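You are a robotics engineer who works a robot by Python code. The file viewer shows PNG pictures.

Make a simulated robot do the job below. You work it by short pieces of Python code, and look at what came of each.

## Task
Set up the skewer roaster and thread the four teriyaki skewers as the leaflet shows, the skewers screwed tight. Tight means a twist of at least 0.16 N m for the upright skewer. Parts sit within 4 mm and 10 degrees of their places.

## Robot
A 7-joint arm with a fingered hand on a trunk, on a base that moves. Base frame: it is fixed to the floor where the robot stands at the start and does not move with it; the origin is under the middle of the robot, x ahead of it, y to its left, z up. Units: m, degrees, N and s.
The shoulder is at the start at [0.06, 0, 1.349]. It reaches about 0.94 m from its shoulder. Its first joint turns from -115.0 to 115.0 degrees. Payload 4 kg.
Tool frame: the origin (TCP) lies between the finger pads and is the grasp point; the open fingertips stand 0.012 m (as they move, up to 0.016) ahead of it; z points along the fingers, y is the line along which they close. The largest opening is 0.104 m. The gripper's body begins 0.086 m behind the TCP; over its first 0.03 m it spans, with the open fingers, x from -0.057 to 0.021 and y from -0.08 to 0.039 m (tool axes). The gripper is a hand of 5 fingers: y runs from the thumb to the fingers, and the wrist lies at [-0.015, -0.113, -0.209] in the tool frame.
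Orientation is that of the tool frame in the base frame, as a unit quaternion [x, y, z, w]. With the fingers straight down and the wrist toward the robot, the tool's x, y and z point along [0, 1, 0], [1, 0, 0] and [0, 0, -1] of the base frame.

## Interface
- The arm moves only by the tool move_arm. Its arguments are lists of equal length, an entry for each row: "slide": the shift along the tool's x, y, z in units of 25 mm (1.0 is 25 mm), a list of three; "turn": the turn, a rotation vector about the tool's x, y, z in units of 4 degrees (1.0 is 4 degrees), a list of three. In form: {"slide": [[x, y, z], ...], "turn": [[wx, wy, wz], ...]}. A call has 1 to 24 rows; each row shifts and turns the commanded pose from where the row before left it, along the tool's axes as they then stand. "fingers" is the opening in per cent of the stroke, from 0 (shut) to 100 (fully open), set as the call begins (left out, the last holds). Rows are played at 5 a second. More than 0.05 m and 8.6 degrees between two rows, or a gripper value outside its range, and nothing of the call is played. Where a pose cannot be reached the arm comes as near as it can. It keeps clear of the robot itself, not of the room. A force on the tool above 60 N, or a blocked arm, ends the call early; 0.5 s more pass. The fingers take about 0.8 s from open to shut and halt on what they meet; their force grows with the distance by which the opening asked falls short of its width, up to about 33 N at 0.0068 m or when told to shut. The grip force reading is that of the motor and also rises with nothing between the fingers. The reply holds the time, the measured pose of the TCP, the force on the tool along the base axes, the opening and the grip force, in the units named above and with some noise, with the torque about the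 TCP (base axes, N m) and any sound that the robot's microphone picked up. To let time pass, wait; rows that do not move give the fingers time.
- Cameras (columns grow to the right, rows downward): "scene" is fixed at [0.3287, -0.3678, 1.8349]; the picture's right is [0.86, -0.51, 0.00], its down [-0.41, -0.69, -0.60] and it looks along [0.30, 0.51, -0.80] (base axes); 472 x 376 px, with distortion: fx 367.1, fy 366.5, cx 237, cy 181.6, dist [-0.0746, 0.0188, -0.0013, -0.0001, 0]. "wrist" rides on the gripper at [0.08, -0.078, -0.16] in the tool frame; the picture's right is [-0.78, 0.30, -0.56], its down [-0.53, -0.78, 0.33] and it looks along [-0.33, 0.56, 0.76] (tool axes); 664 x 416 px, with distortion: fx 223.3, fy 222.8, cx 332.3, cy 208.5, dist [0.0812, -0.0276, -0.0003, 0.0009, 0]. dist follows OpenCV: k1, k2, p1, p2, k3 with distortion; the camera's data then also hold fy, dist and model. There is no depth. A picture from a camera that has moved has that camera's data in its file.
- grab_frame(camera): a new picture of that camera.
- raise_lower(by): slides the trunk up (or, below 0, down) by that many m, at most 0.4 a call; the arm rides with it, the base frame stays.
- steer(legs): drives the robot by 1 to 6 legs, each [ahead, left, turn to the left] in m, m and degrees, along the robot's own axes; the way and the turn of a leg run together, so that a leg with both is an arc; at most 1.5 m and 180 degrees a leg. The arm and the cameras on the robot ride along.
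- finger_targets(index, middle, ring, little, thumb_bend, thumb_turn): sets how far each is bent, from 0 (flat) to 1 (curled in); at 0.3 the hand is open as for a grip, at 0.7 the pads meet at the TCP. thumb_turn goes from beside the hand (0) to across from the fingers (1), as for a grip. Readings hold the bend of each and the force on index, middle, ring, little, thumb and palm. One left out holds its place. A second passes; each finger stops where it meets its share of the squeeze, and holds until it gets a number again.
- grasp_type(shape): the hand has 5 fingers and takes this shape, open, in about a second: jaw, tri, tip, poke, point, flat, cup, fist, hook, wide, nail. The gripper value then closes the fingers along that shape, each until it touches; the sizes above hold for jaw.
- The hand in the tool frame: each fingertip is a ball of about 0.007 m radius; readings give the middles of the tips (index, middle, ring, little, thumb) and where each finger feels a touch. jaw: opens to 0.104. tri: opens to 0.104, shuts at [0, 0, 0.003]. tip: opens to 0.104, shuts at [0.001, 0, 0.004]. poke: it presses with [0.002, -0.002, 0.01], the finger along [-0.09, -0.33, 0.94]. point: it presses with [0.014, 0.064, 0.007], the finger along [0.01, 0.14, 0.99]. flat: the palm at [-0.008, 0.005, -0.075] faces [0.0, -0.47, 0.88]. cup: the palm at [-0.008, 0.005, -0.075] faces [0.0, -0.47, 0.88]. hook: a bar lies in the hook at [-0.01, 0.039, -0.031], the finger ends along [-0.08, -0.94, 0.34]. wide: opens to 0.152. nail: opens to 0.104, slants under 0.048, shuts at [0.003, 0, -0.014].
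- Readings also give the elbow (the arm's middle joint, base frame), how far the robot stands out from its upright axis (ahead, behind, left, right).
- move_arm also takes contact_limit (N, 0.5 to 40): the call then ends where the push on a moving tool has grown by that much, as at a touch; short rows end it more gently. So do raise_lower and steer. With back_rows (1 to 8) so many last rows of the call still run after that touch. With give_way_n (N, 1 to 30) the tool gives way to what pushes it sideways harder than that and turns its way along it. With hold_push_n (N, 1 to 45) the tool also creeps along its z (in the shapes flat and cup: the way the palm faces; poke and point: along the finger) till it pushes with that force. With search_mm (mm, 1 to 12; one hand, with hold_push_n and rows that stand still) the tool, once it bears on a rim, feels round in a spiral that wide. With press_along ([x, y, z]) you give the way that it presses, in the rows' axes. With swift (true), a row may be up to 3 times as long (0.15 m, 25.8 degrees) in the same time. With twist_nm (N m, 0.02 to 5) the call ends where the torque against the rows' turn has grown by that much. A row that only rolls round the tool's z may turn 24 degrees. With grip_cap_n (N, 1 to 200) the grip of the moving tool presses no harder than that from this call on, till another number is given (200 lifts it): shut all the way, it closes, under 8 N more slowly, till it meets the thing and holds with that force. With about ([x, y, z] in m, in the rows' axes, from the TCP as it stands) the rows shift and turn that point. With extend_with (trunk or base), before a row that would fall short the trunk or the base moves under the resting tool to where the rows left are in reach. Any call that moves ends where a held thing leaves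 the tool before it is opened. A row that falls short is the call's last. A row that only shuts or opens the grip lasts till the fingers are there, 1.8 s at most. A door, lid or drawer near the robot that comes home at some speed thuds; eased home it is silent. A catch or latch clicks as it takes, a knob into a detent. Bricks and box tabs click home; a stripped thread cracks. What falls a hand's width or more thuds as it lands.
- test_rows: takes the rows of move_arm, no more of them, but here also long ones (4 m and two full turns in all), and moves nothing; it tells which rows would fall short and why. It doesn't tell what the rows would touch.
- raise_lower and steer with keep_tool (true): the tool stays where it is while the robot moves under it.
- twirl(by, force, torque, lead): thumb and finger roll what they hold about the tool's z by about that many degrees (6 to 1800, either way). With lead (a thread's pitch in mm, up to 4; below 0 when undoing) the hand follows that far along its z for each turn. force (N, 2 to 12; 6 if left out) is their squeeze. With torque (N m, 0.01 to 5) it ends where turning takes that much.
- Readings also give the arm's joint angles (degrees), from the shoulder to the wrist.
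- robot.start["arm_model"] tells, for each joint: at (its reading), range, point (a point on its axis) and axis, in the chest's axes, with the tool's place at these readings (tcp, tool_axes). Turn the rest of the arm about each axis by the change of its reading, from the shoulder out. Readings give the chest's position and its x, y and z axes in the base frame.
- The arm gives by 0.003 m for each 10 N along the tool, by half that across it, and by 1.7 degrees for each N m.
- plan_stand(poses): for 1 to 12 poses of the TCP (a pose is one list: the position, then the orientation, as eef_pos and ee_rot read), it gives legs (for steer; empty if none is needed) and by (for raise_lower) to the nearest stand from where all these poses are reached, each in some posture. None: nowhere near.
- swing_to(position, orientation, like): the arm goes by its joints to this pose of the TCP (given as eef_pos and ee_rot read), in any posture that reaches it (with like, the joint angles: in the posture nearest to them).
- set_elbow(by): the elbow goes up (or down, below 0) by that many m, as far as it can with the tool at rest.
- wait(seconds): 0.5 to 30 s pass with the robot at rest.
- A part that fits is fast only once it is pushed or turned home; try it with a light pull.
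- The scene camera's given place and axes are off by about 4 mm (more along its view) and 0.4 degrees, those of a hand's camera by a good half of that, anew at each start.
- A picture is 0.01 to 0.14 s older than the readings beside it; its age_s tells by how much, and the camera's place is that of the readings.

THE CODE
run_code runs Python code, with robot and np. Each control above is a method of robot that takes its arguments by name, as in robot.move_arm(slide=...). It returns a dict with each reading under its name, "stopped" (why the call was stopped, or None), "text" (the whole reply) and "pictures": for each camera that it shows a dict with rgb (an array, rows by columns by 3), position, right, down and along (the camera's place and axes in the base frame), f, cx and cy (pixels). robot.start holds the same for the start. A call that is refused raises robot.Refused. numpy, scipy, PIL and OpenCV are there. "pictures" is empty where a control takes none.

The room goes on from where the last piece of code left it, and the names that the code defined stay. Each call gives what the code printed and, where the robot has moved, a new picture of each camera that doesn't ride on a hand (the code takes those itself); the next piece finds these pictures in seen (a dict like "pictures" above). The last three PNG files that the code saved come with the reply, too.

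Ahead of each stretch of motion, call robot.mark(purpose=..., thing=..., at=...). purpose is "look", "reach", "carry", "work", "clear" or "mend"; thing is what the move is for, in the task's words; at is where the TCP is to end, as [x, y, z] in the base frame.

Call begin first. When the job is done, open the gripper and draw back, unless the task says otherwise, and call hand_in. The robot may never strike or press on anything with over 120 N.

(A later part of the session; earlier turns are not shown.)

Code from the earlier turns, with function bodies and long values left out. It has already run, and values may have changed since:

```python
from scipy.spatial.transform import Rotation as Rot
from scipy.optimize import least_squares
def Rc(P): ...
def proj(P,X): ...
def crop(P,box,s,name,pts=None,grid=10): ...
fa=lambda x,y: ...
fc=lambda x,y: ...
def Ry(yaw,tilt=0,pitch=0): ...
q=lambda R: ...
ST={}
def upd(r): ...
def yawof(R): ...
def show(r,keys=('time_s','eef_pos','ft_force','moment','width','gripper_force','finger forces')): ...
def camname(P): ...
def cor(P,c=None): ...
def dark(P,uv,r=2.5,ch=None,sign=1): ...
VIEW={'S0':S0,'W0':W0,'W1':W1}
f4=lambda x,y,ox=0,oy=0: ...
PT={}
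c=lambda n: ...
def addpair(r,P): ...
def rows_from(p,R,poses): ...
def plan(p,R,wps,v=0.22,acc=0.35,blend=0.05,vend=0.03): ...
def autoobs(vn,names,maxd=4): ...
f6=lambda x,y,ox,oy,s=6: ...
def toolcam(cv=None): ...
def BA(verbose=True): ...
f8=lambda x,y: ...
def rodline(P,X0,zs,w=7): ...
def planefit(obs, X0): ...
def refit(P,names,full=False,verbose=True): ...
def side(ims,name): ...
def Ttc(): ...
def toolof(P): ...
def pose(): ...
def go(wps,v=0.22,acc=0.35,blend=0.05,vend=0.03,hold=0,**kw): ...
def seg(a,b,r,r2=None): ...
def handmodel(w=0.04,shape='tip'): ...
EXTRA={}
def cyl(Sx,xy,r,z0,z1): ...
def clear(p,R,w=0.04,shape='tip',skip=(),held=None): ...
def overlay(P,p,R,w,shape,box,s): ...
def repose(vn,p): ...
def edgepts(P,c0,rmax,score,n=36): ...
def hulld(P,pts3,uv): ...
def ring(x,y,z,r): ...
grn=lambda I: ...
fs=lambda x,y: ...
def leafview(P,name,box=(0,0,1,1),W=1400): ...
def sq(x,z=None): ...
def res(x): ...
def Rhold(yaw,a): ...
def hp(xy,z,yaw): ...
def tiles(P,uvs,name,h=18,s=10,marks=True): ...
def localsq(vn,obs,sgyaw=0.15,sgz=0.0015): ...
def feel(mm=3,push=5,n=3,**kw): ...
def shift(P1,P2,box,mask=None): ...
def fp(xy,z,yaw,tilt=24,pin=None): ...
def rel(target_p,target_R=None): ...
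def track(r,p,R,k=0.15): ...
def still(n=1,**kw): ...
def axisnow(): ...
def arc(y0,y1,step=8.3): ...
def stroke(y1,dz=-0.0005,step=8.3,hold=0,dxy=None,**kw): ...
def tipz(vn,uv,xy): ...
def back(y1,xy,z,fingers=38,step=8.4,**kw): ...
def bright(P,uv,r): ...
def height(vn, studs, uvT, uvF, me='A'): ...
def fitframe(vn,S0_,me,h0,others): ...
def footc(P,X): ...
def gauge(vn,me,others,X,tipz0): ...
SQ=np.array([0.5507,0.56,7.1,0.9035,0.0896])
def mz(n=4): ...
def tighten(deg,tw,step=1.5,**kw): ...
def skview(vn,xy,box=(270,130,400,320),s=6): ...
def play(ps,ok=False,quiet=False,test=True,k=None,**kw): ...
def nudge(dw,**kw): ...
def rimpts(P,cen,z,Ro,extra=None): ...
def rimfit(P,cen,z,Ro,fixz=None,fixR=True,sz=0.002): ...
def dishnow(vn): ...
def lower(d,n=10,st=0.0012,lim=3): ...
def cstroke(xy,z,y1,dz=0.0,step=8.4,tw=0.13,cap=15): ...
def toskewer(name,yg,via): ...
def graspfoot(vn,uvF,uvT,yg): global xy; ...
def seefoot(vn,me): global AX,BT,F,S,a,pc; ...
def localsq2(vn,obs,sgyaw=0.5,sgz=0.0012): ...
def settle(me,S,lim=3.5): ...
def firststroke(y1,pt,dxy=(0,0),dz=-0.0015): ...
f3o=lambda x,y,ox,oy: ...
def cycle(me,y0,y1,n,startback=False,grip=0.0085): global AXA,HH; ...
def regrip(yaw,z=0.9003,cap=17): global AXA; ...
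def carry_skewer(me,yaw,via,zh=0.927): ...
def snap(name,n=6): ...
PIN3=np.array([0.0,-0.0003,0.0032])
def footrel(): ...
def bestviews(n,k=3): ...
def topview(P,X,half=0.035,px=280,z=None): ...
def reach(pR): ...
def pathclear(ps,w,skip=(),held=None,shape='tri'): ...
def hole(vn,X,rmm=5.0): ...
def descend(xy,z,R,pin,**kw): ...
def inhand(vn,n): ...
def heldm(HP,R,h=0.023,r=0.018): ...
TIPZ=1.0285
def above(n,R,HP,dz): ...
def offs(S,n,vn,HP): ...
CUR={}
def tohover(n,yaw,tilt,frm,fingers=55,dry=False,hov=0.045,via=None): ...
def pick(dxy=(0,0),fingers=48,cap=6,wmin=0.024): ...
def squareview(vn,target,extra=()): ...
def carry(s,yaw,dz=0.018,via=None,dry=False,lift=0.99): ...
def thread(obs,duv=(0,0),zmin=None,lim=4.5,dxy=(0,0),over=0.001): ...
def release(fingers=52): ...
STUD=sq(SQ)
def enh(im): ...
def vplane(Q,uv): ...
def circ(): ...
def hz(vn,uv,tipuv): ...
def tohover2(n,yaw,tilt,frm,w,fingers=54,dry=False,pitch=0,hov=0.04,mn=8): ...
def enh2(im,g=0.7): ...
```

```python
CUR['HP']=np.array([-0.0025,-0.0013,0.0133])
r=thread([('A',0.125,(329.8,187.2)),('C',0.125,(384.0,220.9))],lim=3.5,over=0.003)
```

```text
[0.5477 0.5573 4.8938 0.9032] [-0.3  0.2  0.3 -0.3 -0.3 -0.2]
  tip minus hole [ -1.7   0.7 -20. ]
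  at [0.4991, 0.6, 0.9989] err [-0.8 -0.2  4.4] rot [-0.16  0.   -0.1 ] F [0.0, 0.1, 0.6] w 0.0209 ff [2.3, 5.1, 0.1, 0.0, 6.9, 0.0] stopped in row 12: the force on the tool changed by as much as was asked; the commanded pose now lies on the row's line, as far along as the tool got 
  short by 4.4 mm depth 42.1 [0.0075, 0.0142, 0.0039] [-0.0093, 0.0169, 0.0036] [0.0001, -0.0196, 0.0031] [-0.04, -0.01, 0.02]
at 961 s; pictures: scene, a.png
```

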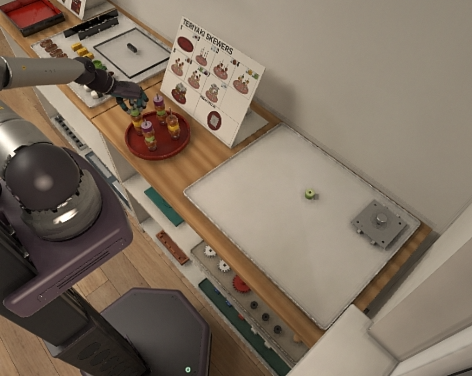

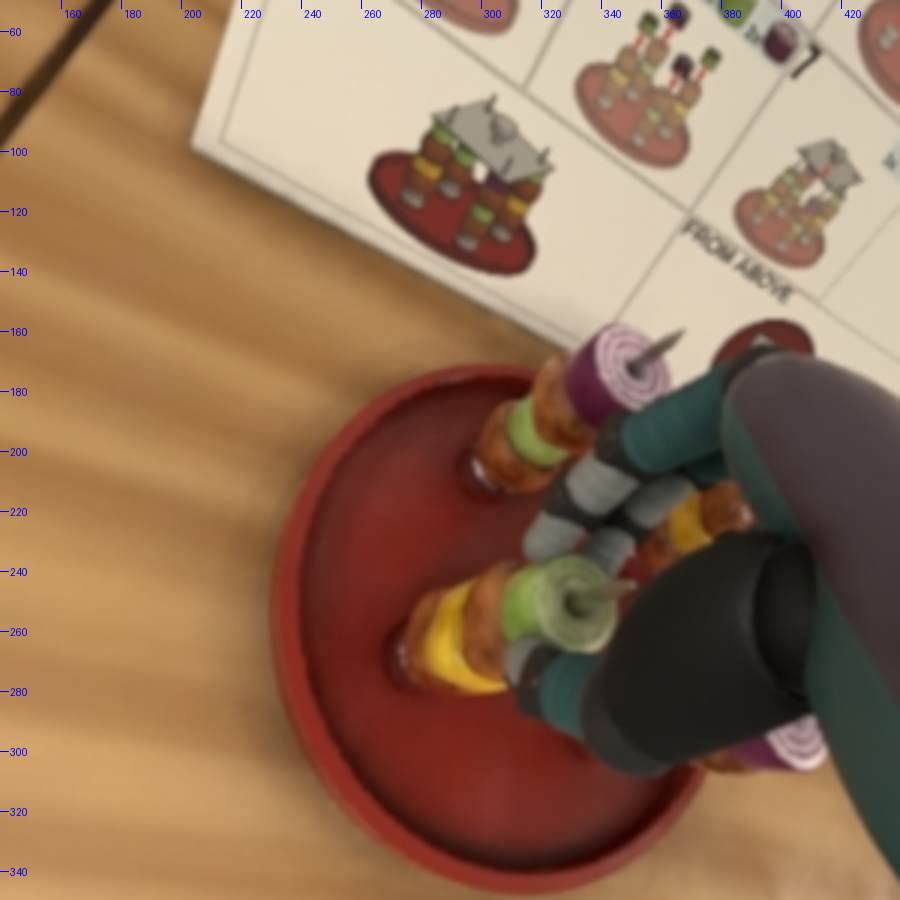

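```python
release(46)
tohover('g4',0,0,'B',fingers=48)
```

```text
released; w 0.0479 None [] {'A': 1.002, 'B': 1.003, 'C': 0.985, 'D': 1.002}
22 clear [(25, 'foodA'), (34, 'g4'), (38, 'B')] at grip [(96, 'plate'), (141, 'knob')]
  at [0.8584, 0.0765, 0.9443] err [ 3.9  0.6 -2.7] rot [0.24 0.08 0.32] F [0.5, -0.9, 0.6] w 0.0495 ff [0.0, 0.1, 0.0, 0.1, 0.0, 0.0]  
(274, 231) (array([303.6079, 261.5517]), array([0.8533, 0.076 , 0.9052])) [0.8542 0.0759 0.9052]
at 968 s; pictures: scene, c.png, a.png
```

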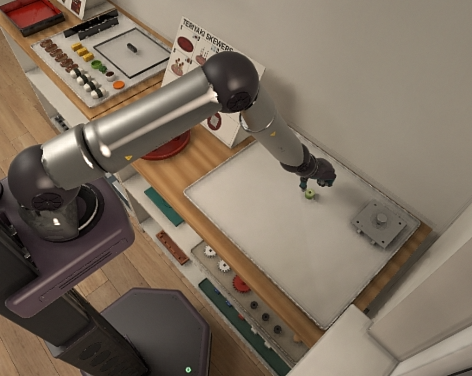

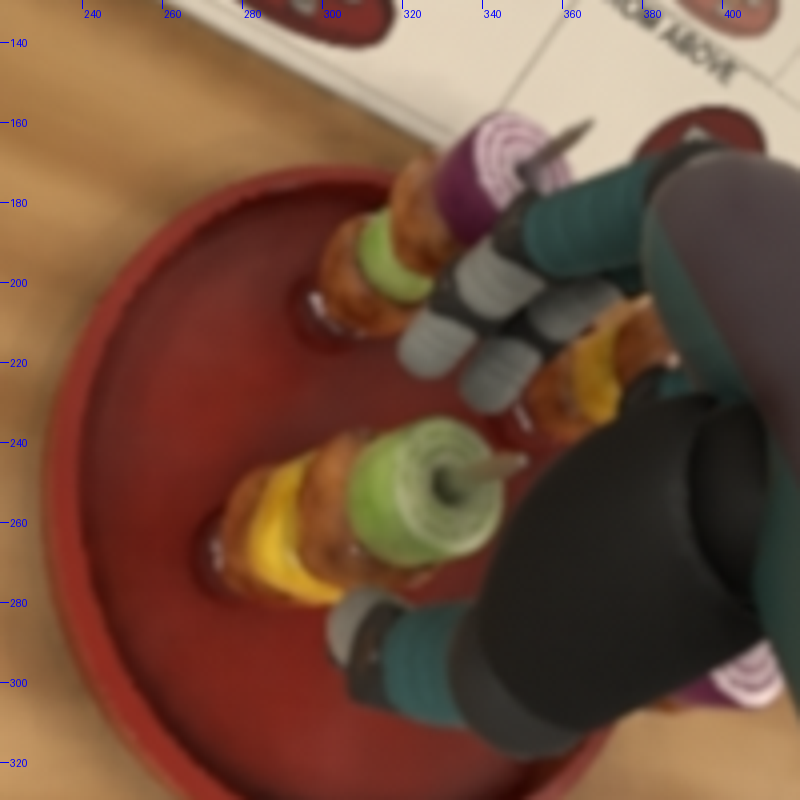

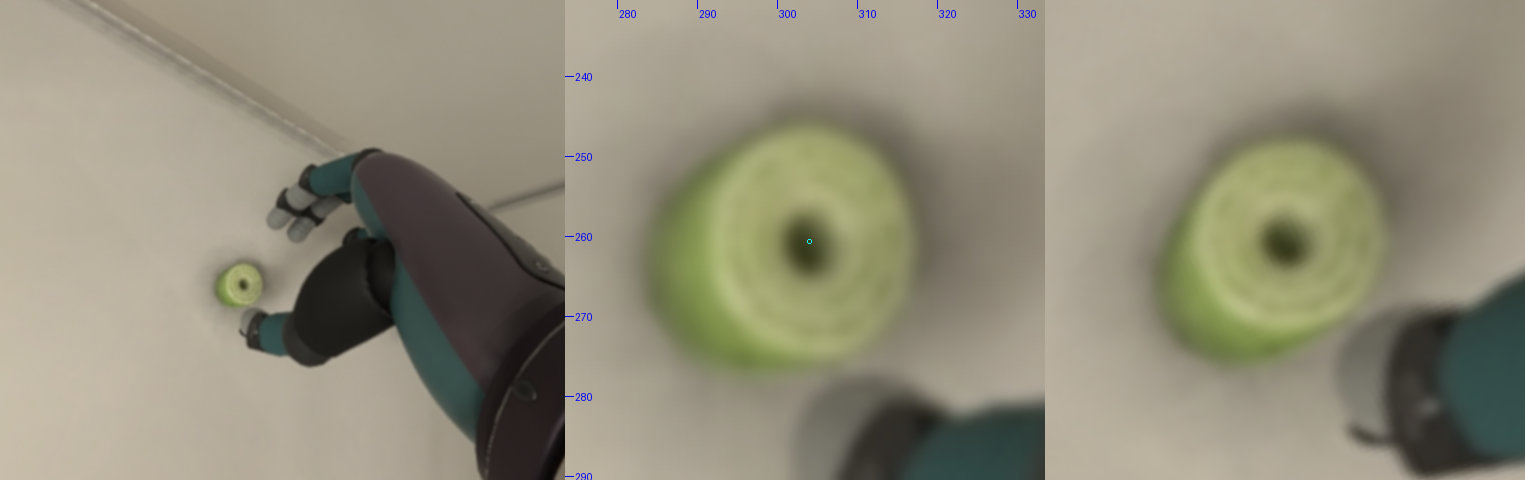

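```python
pick(dxy=-0.0005*CUR['R'][:2,0],fingers=44,wmin=0.017,cap=7);print(circ())
carry('C',3);print(circ())
```

```text
at [0.8529, 0.0776, 0.9021] err [-1.4  2.2 -0.3] rot [0.24 0.08 0.  ] F [-0.6, -0.4, 0.0] w 0.0457 ff [0.0, 0.0, 0.0, 0.1, 0.0, 0.1]  
  at [0.8543, 0.0761, 0.9015] err [ 0.3  0.2 -0.8] rot [0.19 0.06 0.  ] F [0.21, 0.03, 0.24] w 0.0214 ff [3.1, 3.4, 0.1, 0.1, 6.0, 0.0]  
  tips [0.0082, 0.0173, 0.0041] [-0.0082, 0.0168, 0.004] [-0.0002, -0.0206, 0.0032] [[0.0063, 0.0118, 0.0039], [-0.0065, 0.0117, 0.0049], None, None, [0.0021, -0.0137, 0.0034]]
  hole px [326.4 250.9] top [ 0.0012 -0.0032 -0.0037] at pinch height [ 0.0011 -0.0032  0.0032] finger mid y -0.0018 pinch above tray 0.0095
  HP [ 0.0014 -0.0021  0.0127]
(array([ 0.0005, -0.0009]), np.float64(0.01972949423885174))
18 clear [(14, 'C'), (17, 'C'), (30, 'C'), (59, 'C')]
  at [0.598, 0.5154, 1.0595] err [0.2 1.6 0.3] rot [-0.16 -0.   -0.08] F [0.8, -0.3, -0.1] w 0.0212 ff [3.1, 3.3, 0.1, 0.0, 5.8, 0.0]  
  tips [0.0082, 0.0173, 0.0041] [-0.0082, 0.0168, 0.004] [-0.0002, -0.0206, 0.0032]
(203, 198) (113, 325) (296, 246) (255, 362) 
[('A', 0.125, (215.4, 210.3)), ('B', 0.125, (125.3, 337.2)), ('C', 0.125, (308.2, 257.5)), ('D', 0.125, (266.5, 373.9))]
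(array([ 0.0005, -0.0009]), np.float64(0.01972949423885174))
at 976 s; pictures: scene, a.png, b.png
```

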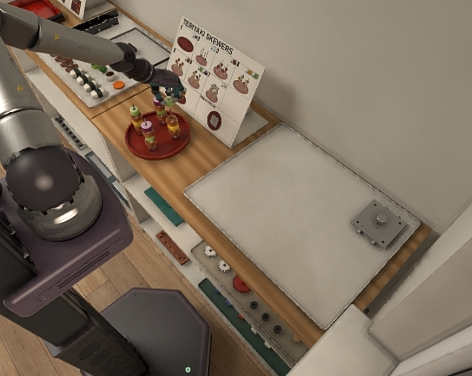

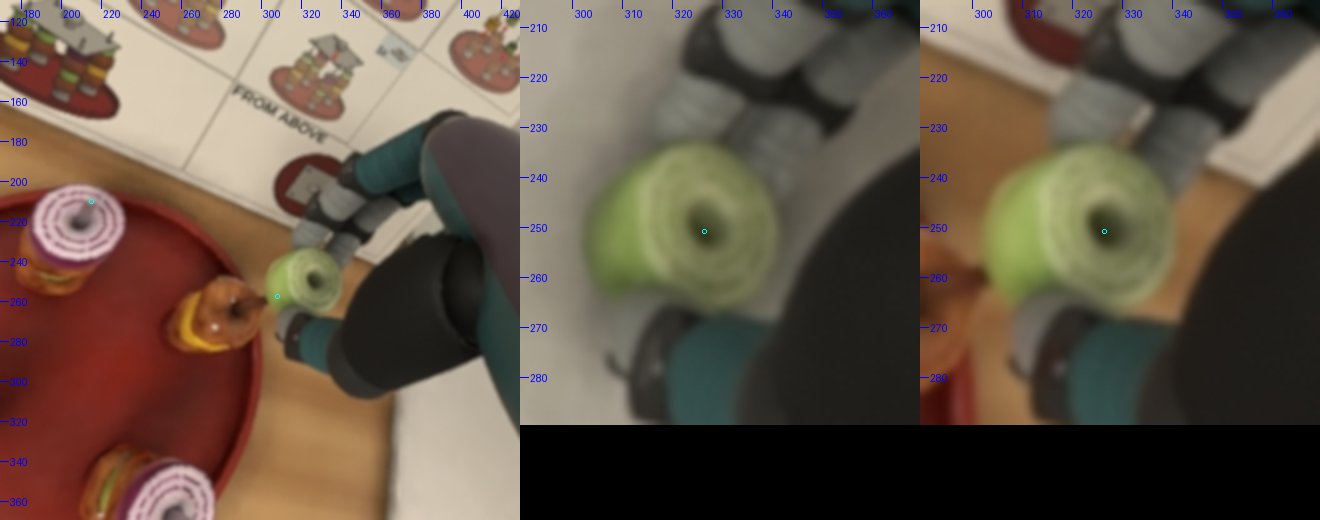

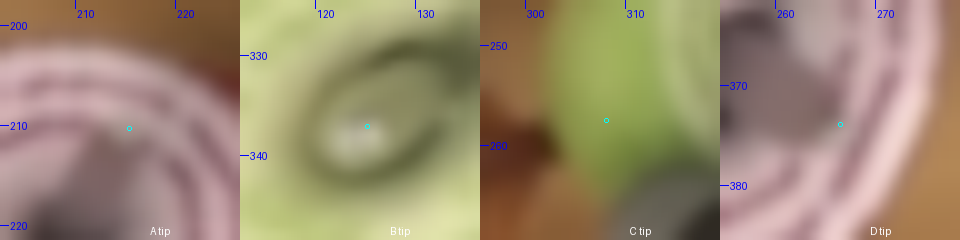

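```python
CUR['HP']=np.array([0.0008,-0.0016,0.0127])
r=thread([('A',0.125,(214.7,210.7)),('B',0.125,(124.0,338.2)),('D',0.125,(265.6,374.6))],lim=3.5,over=0.003)
```

```text
[0.5465 0.5561 4.9809 0.9032] [-0.3  0.2 -0.1 -0.4  0.3  0.2  0.  -0.2]
  tip minus hole [ -1.3  -0.8 -18.5]
  at [0.5963, 0.5122, 0.9992] err [-0.3 -1.9  4.8] rot [-0.05 -0.   -0.02] F [0.5, 0.1, -0.5] w 0.0218 ff [3.7, 2.7, 0.0, 0.1, 5.9, 0.0] stopped in row 12: the force on the tool changed by as much as was asked; the commanded pose now lies on the row's line, as far along as the tool got 
  short by 4.8 mm depth 41.7 [0.009, 0.0171, 0.0033] [-0.0084, 0.0164, 0.0043] [-0.0002, -0.0206, 0.0032] [0.0, 0.03, -0.05]
at 980 s; pictures: scene, a.png
```

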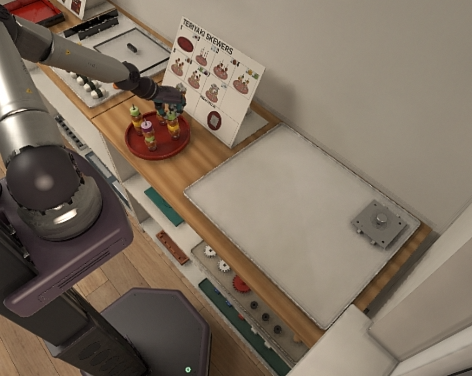

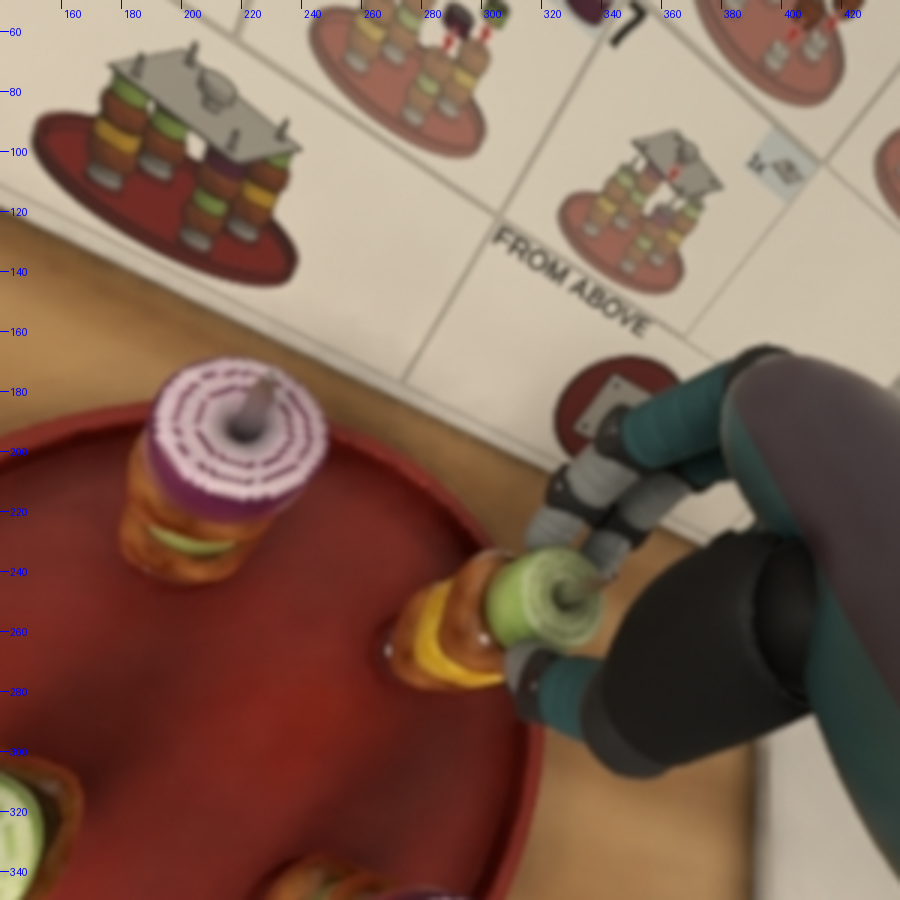

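```python
release(46)
K0=np.array([0.9683,-0.115,0.915]);ims=[]
for vn in ('Hc7','Gc7','Hc6','Ho1'):
    u=proj(c(vn),K0)[0];print(vn,u,VIEW[vn]['position'])
    ims.append(enh2(tiles(VIEW[vn],[u],None,h=30,s=7,marks=False)[0],1.0))
side(ims,'a.png')
print({k:v for k,v in PT.items() if k[0] in 'hk'})
```

```text
released; w 0.0472 None [] {'A': 1.002, 'B': 1.003, 'C': 1.003, 'D': 1.002}
Hc7 [329.3346 153.8335] [ 0.7763 -0.0174  1.1089]
(299, 124) Gc7 [349.8066 132.0533] [ 0.7744 -0.016   1.0646]
(320, 102) Hc6 [206.6826  74.1462] [0.6727 0.0615 1.1284]
(177, 44) Ho1 [321.1289  78.6774] [ 0.6734 -0.0078  1.1055]
(291, 49) {'h1': array([ 1.0029, -0.0618,  0.8982]), 'h2': array([ 0.9154, -0.0808,  0.898 ]), 'h3': array([ 1.0209, -0.1497,  0.8992]), 'h4': array([ 0.934 , -0.1687,  0.8982])}
at 981 s; pictures: scene, c.png, a.png
```

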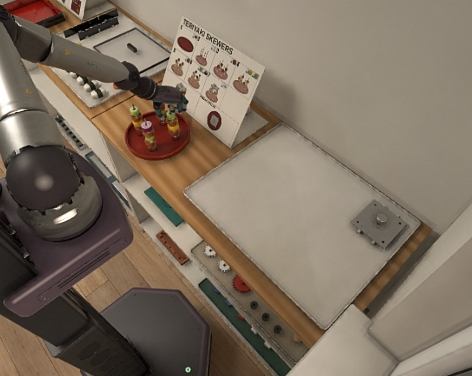

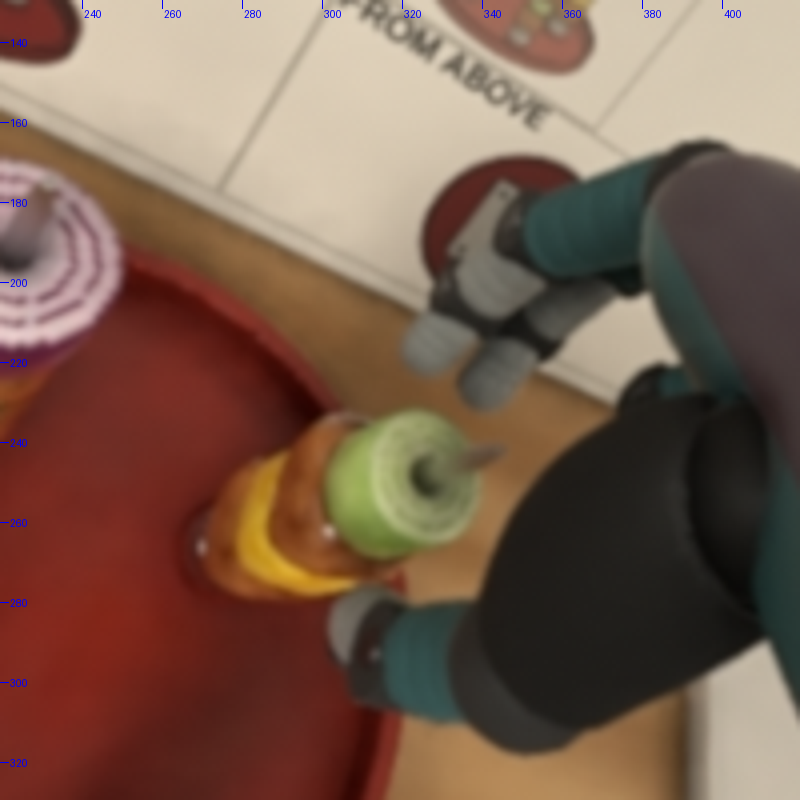

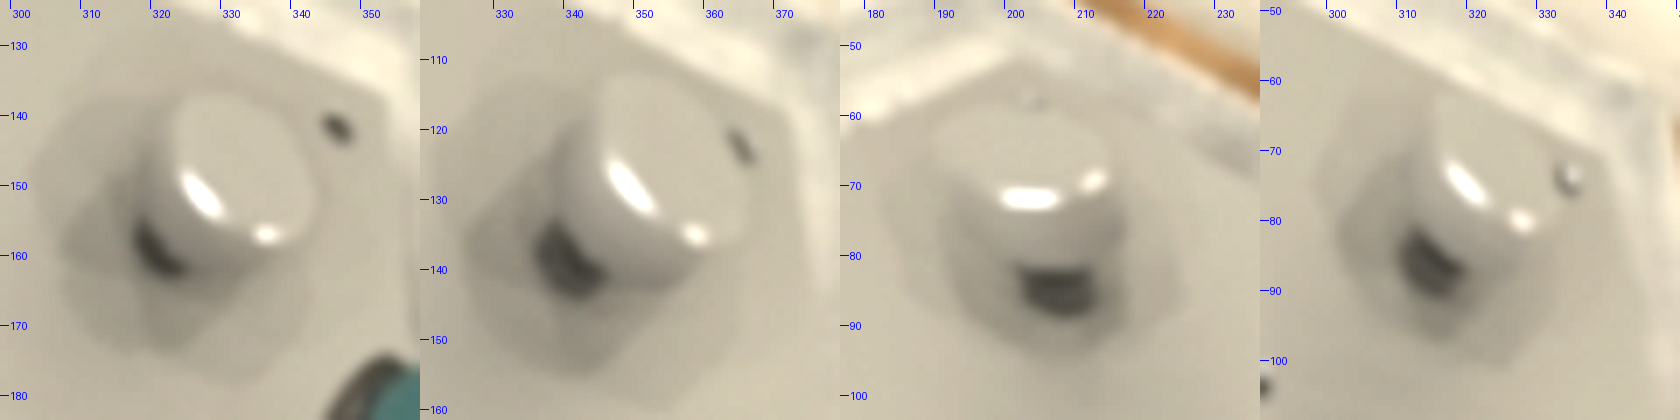

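```python
KC=np.mean([PT[h][:2] for h in ('h1','h2','h3','h4')],0);print(KC)
ims=[]
for vn in ('Hc7','Gc7','Hc6','Ho1'):
    u=proj(c(vn),K0)[0];u=np.round(u).astype(int)
    pts=np.vstack([proj(c(vn),ring(*KC,z,r_)[::2]) for z,r_ in ((0.929,0.015),(0.915,0.015),(0.8985,0.007))])
    ims.append(crop(VIEW[vn],(u[0]-30,u[1]-30,u[0]+30,u[1]+30),7,None,pts))
side([enh2(i,1.0) for i in ims],'a.png')
for y,t,pi in ((12,0,0),(0,0,0),(-20,0,0),(-35,0,0),(12,0,-6),(0,0,-6),(-20,0,-6),(25,0,0)):
    R=Ry(y,t,pi);pR=(np.r_[KC,0.921]-R@PIN3,R)
    p,R0_=pose();ps=plan(p,R0_,[(np.r_[p[:2],1.075],None),(pR[0]+[-0.04,0.05,0.09],R),(pR[0]+[0,0,0.04],None),(pR[0],None)],v=0.3,acc=2,vend=0.1)
    sl,tu=rows_from(p,R0_,ps);tx=robot.test_rows(slide=sl,turn=tu)['text'].split('\n')
    print(y,t,pi,len(ps),clear(*pR,0.05,'tri',skip=('knob',))[:3],' '.join(tx[:2])[:330])
print(ST['r']['trunk travel left (down, up)'],ST['r']['chest position'])
```

```text
[ 0.9683 -0.1152]
12 0 0 15 [(14, 'plate'), (72, 'wallB'), (87, 'wallR')] would fall short: row 15 (row 15: joint 4 at its end (1 is at the shoulder); short by 0.025 m and 0.0 degrees; the last pose is in reach with the trunk moved by -0.05 m; with extend_with the robot looks for a place from which the rows are in reach) fingertips at the last pose, as now bent (base frame): [[0.997, -0.098, 0.92], [1
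0 0 0 15 [(14, 'plate'), (71, 'wallB'), (86, 'wallR')] every row is in reach fingertips at the last pose, as now bent (base frame): [[1.0, -0.105, 0.92], [1.0, -0.122, 0.92], [0.962, -0.139, 0.98], [0.961, -0.151, 0.986], [0.937, -0.114, 0.921]]
-20 0 0 15 [(14, 'plate'), (75, 'wallB'), (81, 'wallR')] every row is in reach fingertips at the last pose, as now bent (base frame): [[1.001, -0.116, 0.92], [0.995, -0.132, 0.92], [0.954, -0.135, 0.98], [0.949, -0.146, 0.986], [0.939, -0.103, 0.921]]
-35 0 0 15 [(14, 'plate'), (81, 'wallB'), (82, 'wallR')] every row is in reach fingertips at the last pose, as now bent (base frame): [[1.0, -0.124, 0.92], [0.99, -0.138, 0.92], [0.949, -0.13, 0.98], [0.941, -0.139, 0.986], [0.943, -0.095, 0.921]]
12 0 -6 15 [(12, 'plate'), (76, 'wallB'), (87, 'wallR')] every row is in reach fingertips at the last pose, as now bent (base frame): [[0.998, -0.098, 0.923], [1.001, -0.115, 0.923], [0.961, -0.141, 0.979], [0.962, -0.153, 0.984], [0.938, -0.12, 0.917]]
0 0 -6 15 [(12, 'plate'), (75, 'wallB'), (87, 'wallR')] every row is in reach fingertips at the last pose, as now bent (base frame): [[1.0, -0.105, 0.923], [1.0, -0.122, 0.923], [0.956, -0.139, 0.979], [0.954, -0.151, 0.985], [0.937, -0.114, 0.918]]
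-20 0 -6 15 [(12, 'plate'), (78, 'wallB'), (84, 'wallR')] every row is in reach fingertips at the last pose, as now bent (base frame): [[1.001, -0.116, 0.923], [0.995, -0.132, 0.923], [0.948, -0.133, 0.979], [0.942, -0.143, 0.985], [0.939, -0.103, 0.918]]
25 0 0 15 [(14, 'plate'), (62, 'wallR'), (71, 'wallB')] would fall short: row 14, 15 (row 14: joint 4 at its end (1 is at the shoulder); short by 0.011 m and 0.0 degrees; the last pose is in reach with the trunk moved by -0.2 m; with extend_with the robot looks for a place from which the rows are in reach) fingertips at the last pose, as now bent (base frame): [[0.993, -0.092, 0.92],
[-0.926, 0.064] [0.1755, 0.1054, 1.3453]
at 981 s; pictures: scene, a.png
```

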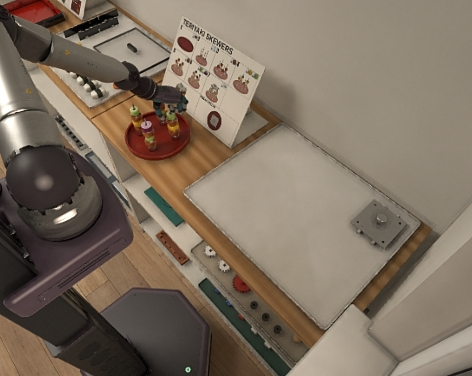

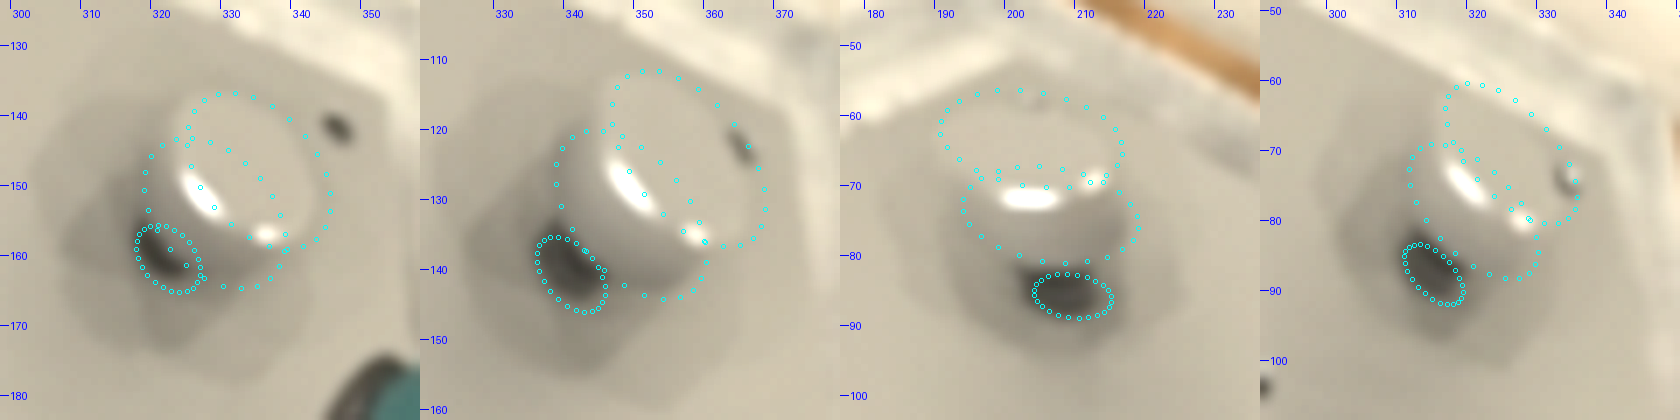

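```python
p,R=pose();Rk=Ry(-20,0);ph=np.r_[KC,0.921+0.04]-Rk@PIN3
u=ph[:2]-p[:2];u/=np.linalg.norm(u)
w=[(np.r_[p[:2],1.08],R,0.03),(np.r_[ph[:2]-u*0.07,1.05],Rk,0.09),(ph,Rk)]
ps=plan(p,R,w,v=0.21,acc=0.3)
cl=[clear(q,Q_,0.054,'tri',skip=('C','foodC') if q[2]<1.05 and np.linalg.norm(q[:2]-p[:2])<0.003 else ())[0] for q,Q_ in ps];print(len(ps),sorted(cl)[:4]);assert min(cl)[0]>=10
robot.mark(purpose='reach',thing='top plate (its knob)',at=list(map(float,ph)))
r=play(ps,fingers=52,ok=True)
P=snap('K1',10);Q=c('K1')
pts=np.vstack([proj(Q,ring(*KC,0.928,0.0145)[::3])]+[proj(Q,PT[h]) for h in ('h1','h2','h3','h4')]);print(pts[-4:])
crop(P,(220,170,420,350),5,'a.png',pts,grid=20)
```

```text
23 [(28, 'foodD'), (29, 'knob'), (35, 'knob'), (39, 'C')]
  at [0.9725, -0.1142, 0.9644] err [3.9 1.2 0.2] rot [ 0.    0.   -0.04] F [-0.1, 0.0, 1.0] w 0.0529 ff [0.1, 0.1, 0.0, 0.0, 0.1, 0.0]  
[[247.9101 224.5262]
 [252.2184 322.5799]
 [323.2047 224.6813]
 [334.6737 301.3983]]
at 987 s; pictures: scene, a.png
```

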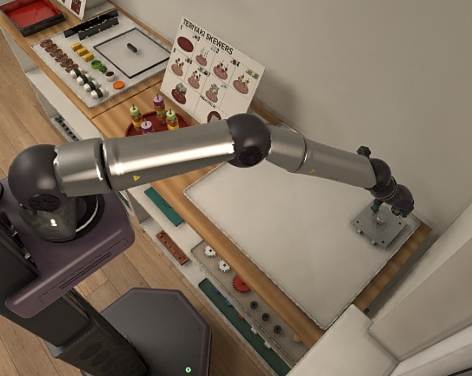

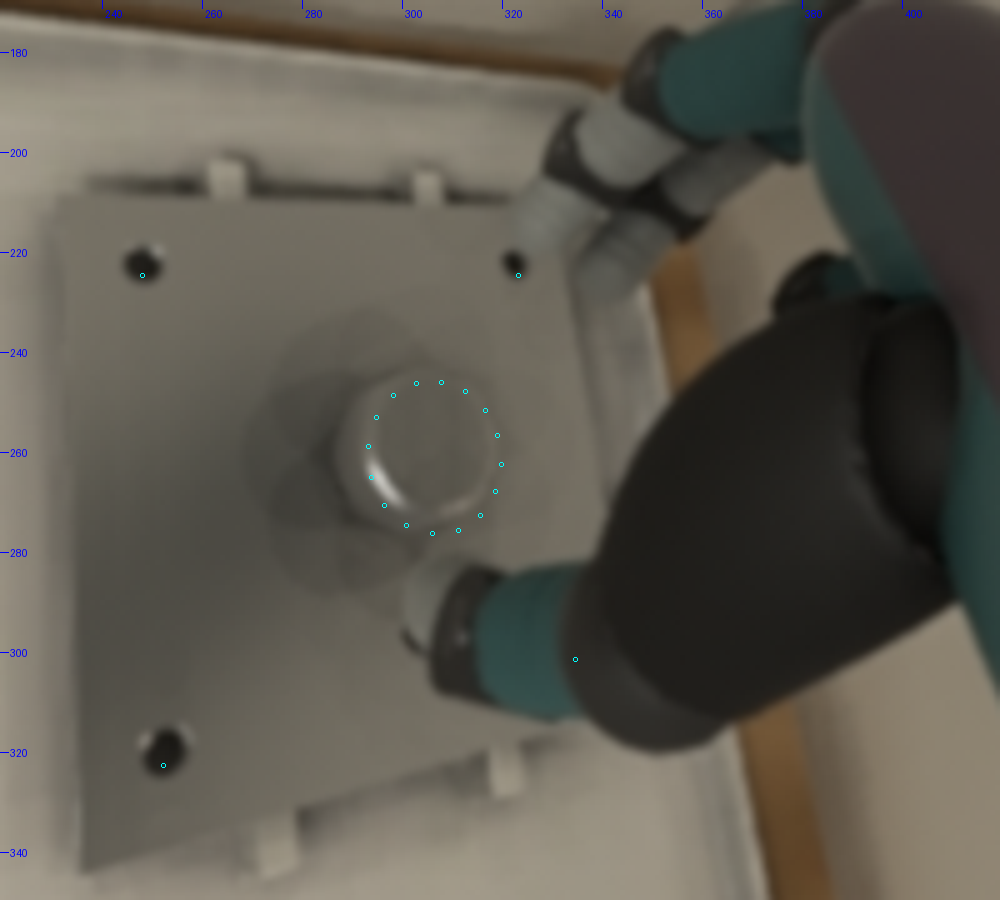

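```python
HL={'h1':(1,1),'h2':(-1,1),'h3':(1,-1),'h4':(-1,-1)}
def plpts(x,names=HL,half=0.0448):
    Rp=Rot.from_euler('z',x[3],degrees=True).as_matrix()@Rot.from_euler('xy',x[4:6],degrees=True).as_matrix()
    return {h:x[:3]+Rp@np.array([HL[h][0]*half,HL[h][1]*half,0]) for h in names}
def plfit(vn,obs,x0,sg=(1,1,0.002,10,0.3,0.3)):
    Q=c(vn)
    def res(x):
        H=plpts(x);return np.concatenate([(proj(Q,H[h])[0]-np.array(uv))/0.3 for h,uv in obs.items()]+[(x-x0)/np.array(sg)])
    s=least_squares(res,x0,x_scale=[.001,.001,.001,1,1,1]);print('  plate',s.x,s.fun.round(1));return s.x
obs={h:dark(VIEW['K1'],uv,5) for h,uv in (('h1',(248,222.5)),('h2',(252.3,319.8)),('h3',(322.5,222.3)))};print(obs)
xp=plfit('K1',obs,np.array([*KC,0.898,12,0,0.]))
robot.mark(purpose='reach',thing='top plate (its knob)',at=list(map(float,np.r_[xp[:2],0.924])))
r=descend(0.8*xp[:2]+0.2*KC-0.0005*Rk[:2,0],xp[2]+0.0235,Rk,PIN3+[0,-0.001,0],fingers=46)
P=snap('K2',10);Q=c('K2');H=plpts(xp)
obs={h:dark(P,proj(Q,H[h])[0],6) for h in ('h1','h2')};print(obs)
xp2=plfit('K2',obs,xp);p0,R0=toolof(P);print('knob mid in tool',R0.T@(xp2[:3]+[0,0,0.023]-p0))
crop(P,(220,150,420,350),5,'a.png',np.vstack([proj(Q,ring(*xp2[:2],xp2[2]+0.03,0.0145)[::3])]+[proj(Q,v) for v in plpts(xp2).values()]),grid=20)
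```

```text
{'h1': array([248.0747, 222.7658]), 'h2': array([252.6808, 319.7817]), 'h3': array([322.4196, 222.351 ])}
  plate [ 0.9709 -0.1151  0.8978 12.3684 -0.0476 -0.0151] [ 0.  -0.2  0.1  0.1 -0.1  0.1  0.   0.  -0.1  0.  -0.2 -0.1]
  at [0.9704, -0.1137, 0.9238] err [-0.4  2.5 -0.6] rot [ 0.    0.   -0.04] F [-0.2, -0.1, 0.3] w 0.0475 ff [0.0, 0.0, 0.0, 0.0, 0.0, 0.1]  
{'h1': array([259.8601, 207.428 ]), 'h2': array([267.5221, 319.4121])}
  plate [ 0.9705 -0.1133  0.8982 12.482  -0.0397 -0.019 ] [-0.   0.1 -0.  -0.  -0.   0.   0.2  0.   0.  -0. ]
knob mid in tool [ 0.0004 -0.0001  0.0026]
at 988 s; pictures: scene, a.png
```

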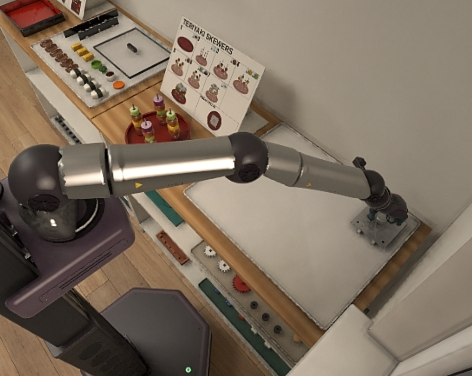

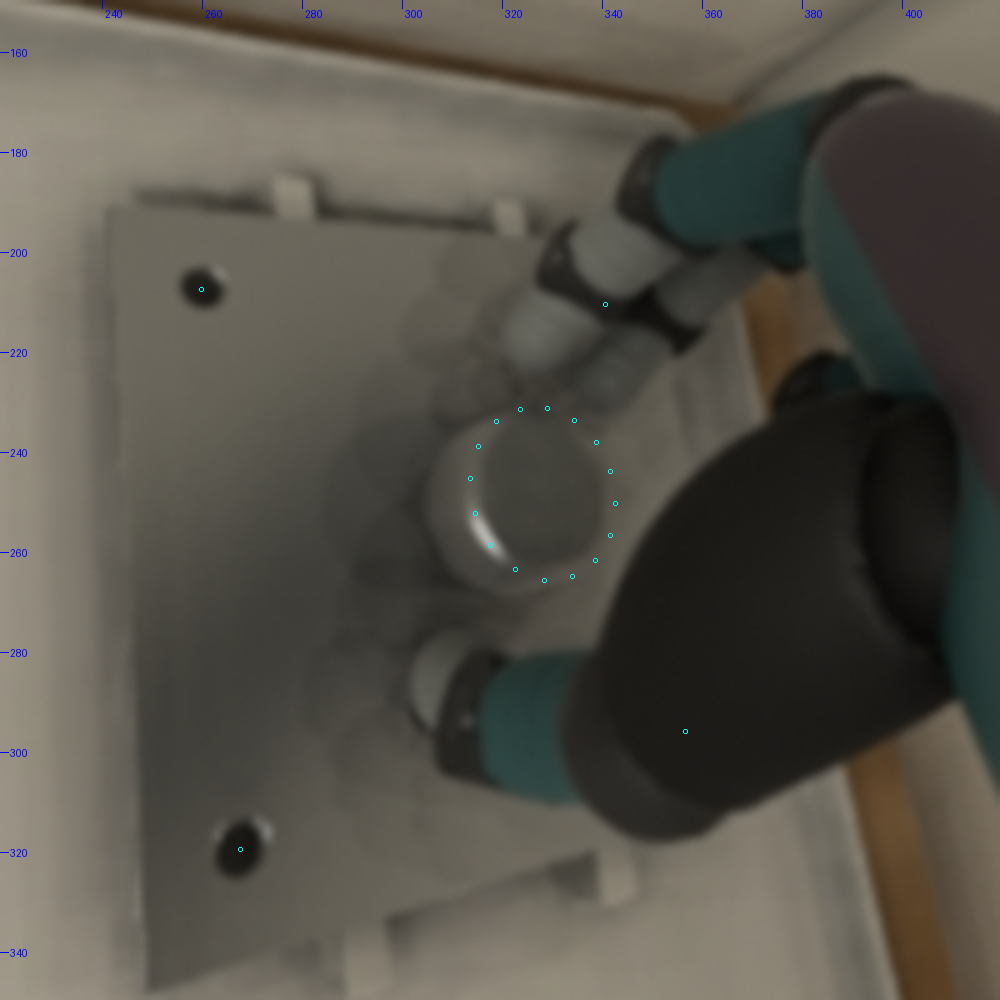

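```python
r=still(1,fingers=0,grip_cap_n=14,k=0);print(r['fingertips'],r.get('touch'),r['gripper_force'],circ())
P=snap('K3',10);Q=c('K3');H=plpts(xp2)
obs={h:dark(P,proj(Q,H[h])[0],6) for h in ('h1','h2')};print(obs)
xp3=plfit('K3',obs,xp2);p0,R0=toolof(P);PLT=R0.T@(xp3[:3]-p0);PYAW=xp3[3]-yawof(R0);print('plate centre in tool',PLT,'yaw rel',PYAW)
crop(P,(220,150,420,350),5,'a.png',[proj(Q,v)[0] for v in plpts(xp3).values()],grid=20)
```

```text
at [0.9709, -0.1138, 0.9239] err [ 0.2  1.9 -0.4] rot [ 0.    0.   -0.03] F [0.55, -0.24, 0.2] w 0.0212 ff [7.2, 7.3, 0.1, 0.0, 12.0, 0.0]  
[[0.0078, 0.0163, 0.005], [-0.0085, 0.0176, 0.0036], [-0.0248, -0.008, -0.062], [-0.0361, -0.0068, -0.0669], [-0.0006, -0.0192, 0.0028]] [[0.0078, 0.0123, 0.0042], [-0.0066, 0.0127, 0.0042], None, None, [-0.0005, -0.0144, 0.0036]] 14.2 (array([-0.0017, -0.0002]), np.float64(0.019040940592793633))
{'h1': array([259.7199, 208.2566]), 'h2': array([267.3161, 320.0994])}
  plate [ 0.9705 -0.1135  0.8977 12.4693 -0.0486 -0.0146] [ 0.  -0.1  0.   0.1  0.  -0.  -0.3 -0.  -0.   0. ]
plate centre in tool [ 0.0001 -0.0005  0.0262] yaw rel 32.40052140715038
at 990 s; pictures: scene, a.png
```

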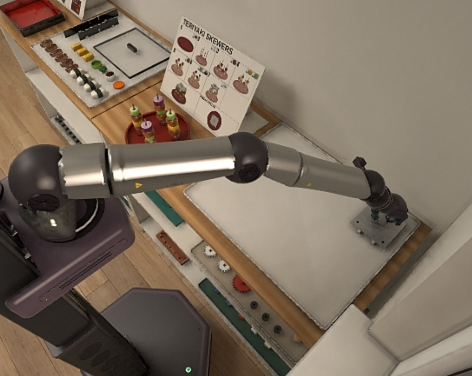

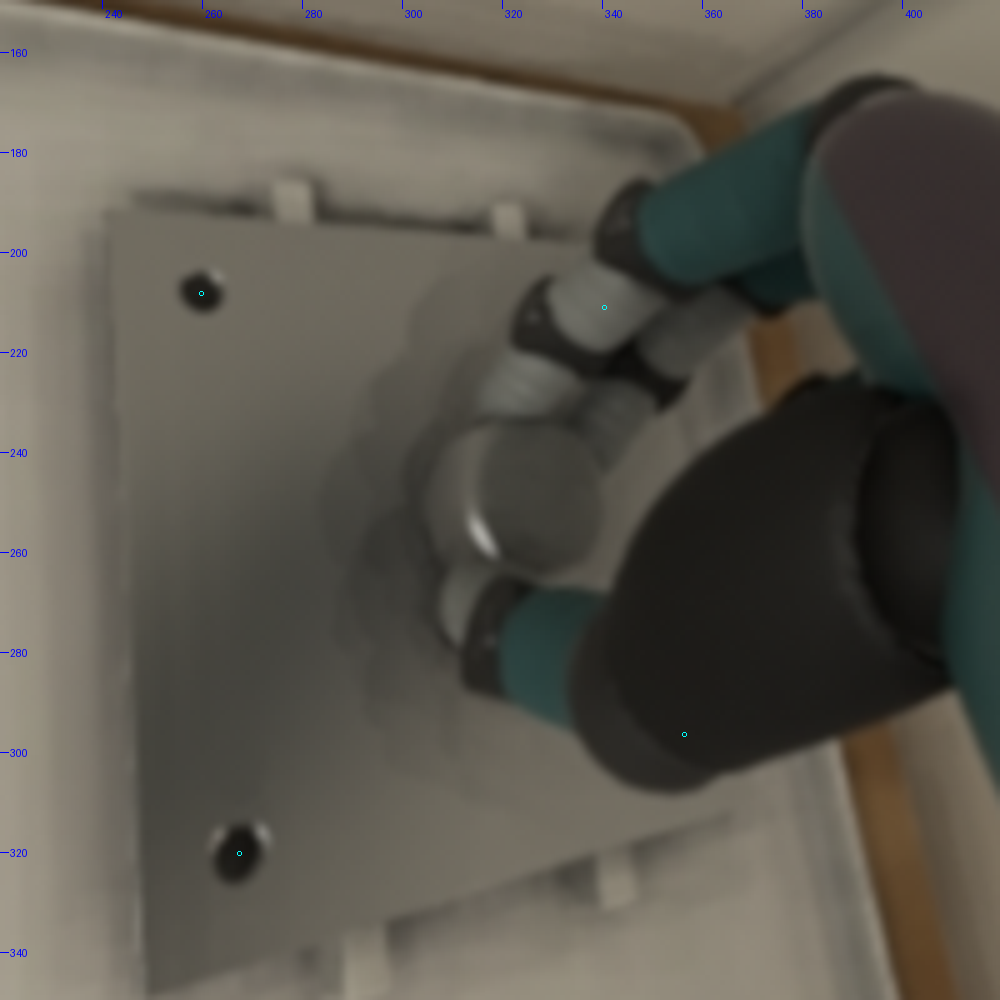

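```python
del EXTRA['plate'],EXTRA['knob']
p,R=pose();Rt=Ry(SQ[2]-PYAW,0);pt=np.r_[SQ[:2],TIPZ+0.058]-Rt@PLT
Rpl=R0.T@Rot.from_euler('z',xp3[3],degrees=True).as_matrix()
hm=np.array([[*(PLT+Rpl@np.array([a,b,-0.001])),0.002] for a in np.linspace(-.06,.06,9) for b in np.linspace(-.06,.06,9)])
w=[(p+[0,0,0.06],R,0.03),(np.array([0.77,0.17,1.125]),None,0.12),(pt,Rt)]
ps=plan(p,R,w,v=0.225,acc=0.25)
cl=[clear(q,Q_,0.03,'tri',held=hm)[0] for q,Q_ in ps];print(len(ps),sorted(cl)[:5]);assert min(cl)[0]>=10 and len(ps)<=24
robot.mark(purpose='carry',thing='top plate onto the four skewers',at=list(map(float,pt)))
r=play(ps);print(r['fingertips'],circ())
P=snap('K4',12);Q=c('K4');p0,R0n=toolof(P)
xh=np.r_[p0+R0n@PLT,yawof(R0n)+PYAW,0,0]
pts=[proj(Q,v)[0] for v in plpts(xh).values()]+[proj(Q,STUD[k]+[0,0,.125])[0] for k in 'ABCD'];print(np.round(pts,1))
crop(P,(180,150,420,360),5,'a.png',pts,grid=20)
```

```text
23 [(54, 'A'), (55, 'A'), (55, 'C'), (56, 'C'), (57, 'C')]
  at [0.5455, 0.5551, 1.1138] err [-2.  -0.4  1.1] rot [-0.06  0.1   0.1 ] F [-0.2, -0.8, -3.8] w 0.0199 ff [6.6, 7.7, 0.0, 0.1, 11.6, 0.0]  
[[0.0086, 0.0157, 0.0037], [-0.0082, 0.0163, 0.0043], [-0.0257, -0.0035, -0.0645], [-0.0369, -0.0052, -0.0715], [-0.0006, -0.0192, 0.0028]] (array([-0.0004, -0.0006]), np.float64(0.018609083890265443))
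[[259.8 208.2]
 [267.4 320.1]
 [340.4 211. ]
 [356.3 296.4]
 [241.9 224.3]
 [245.4 315.2]
 [313.8 223.8]
 [324.1 296.1]]
at 996 s; pictures: scene, a.png
```

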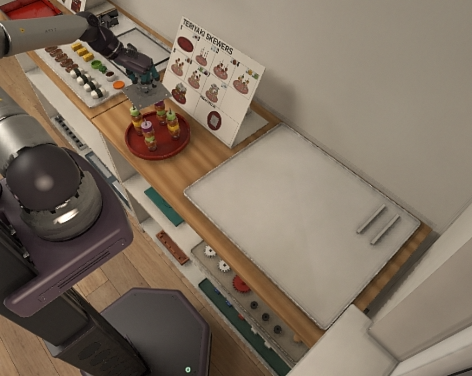

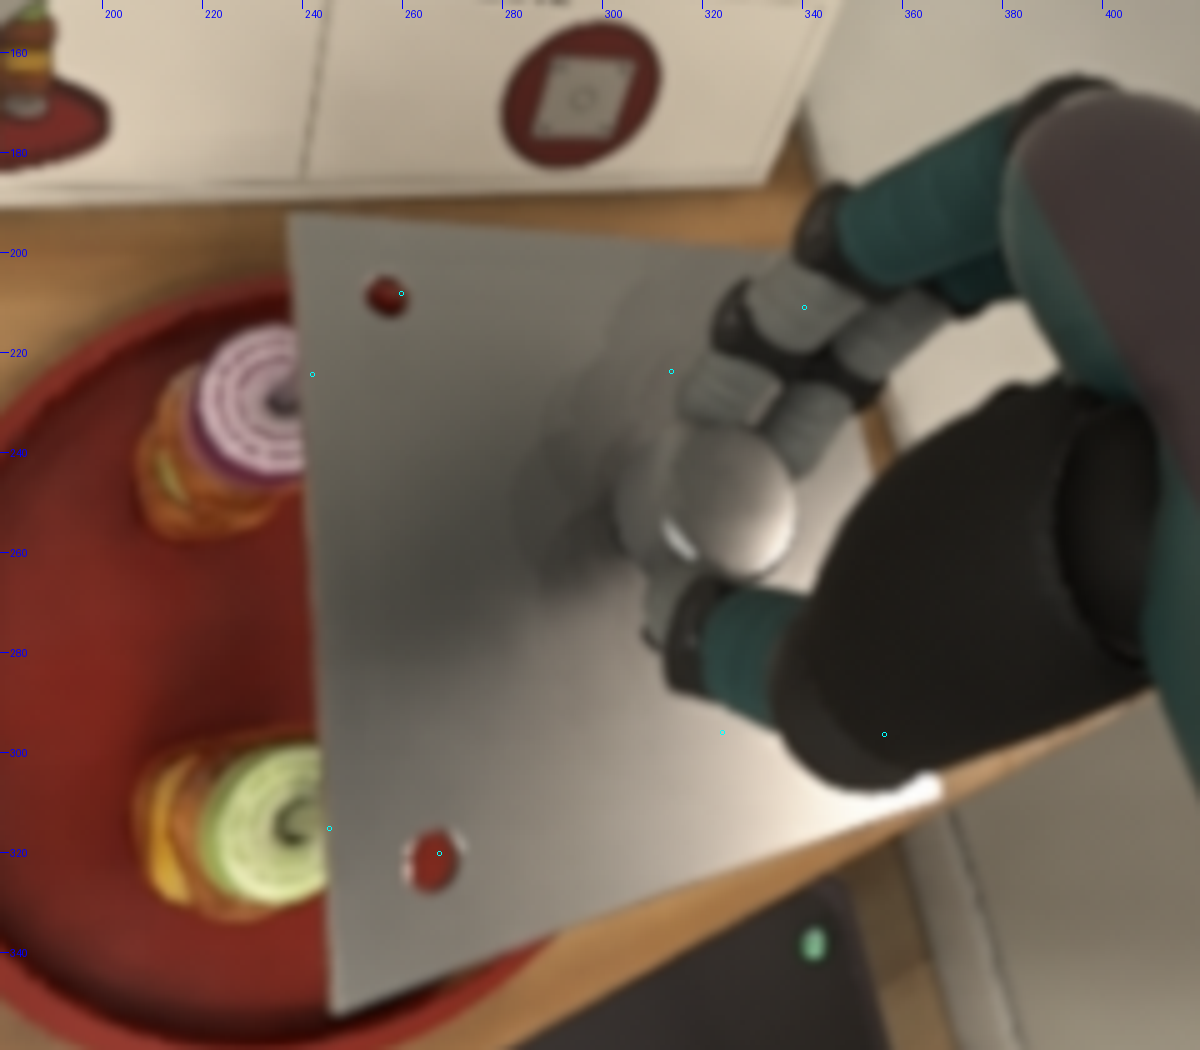

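```python
P=snap('K4',16)
a=tiles(VIEW['K3'],[(241,192),(249,348),(365,312)],None,h=14,s=10,marks=False);print()
b=tiles(P,[(238,192),(246,352),(366,309),(257,209),(266,322)],None,h=14,s=10,marks=False)
side([enh2(i,1) for i in a],'b.png');side(b,'a.png')
Q=c('K4')
side([crop(P,(212,205,252,253),12,None,proj(Q,np.vstack([ring(*STUD['A'][:2],1.003,0.017)[::3],[np.r_[STUD['A'][:2],z] for z in (1.003,1.016,1.0285)]]))),crop(P,(214,290,254,338),12,None,proj(Q,np.vstack([ring(*STUD['B'][:2],1.004,0.014)[::3],[np.r_[STUD['B'][:2],z] for z in (1.004,1.016,1.0285)]])))],'c.png')
```

```text
(227, 178) (235, 334) (351, 298) 
(224, 178) (232, 338) (352, 295) (243, 195) (252, 308)
at 996 s; pictures: b.png, a.png, c.png
```

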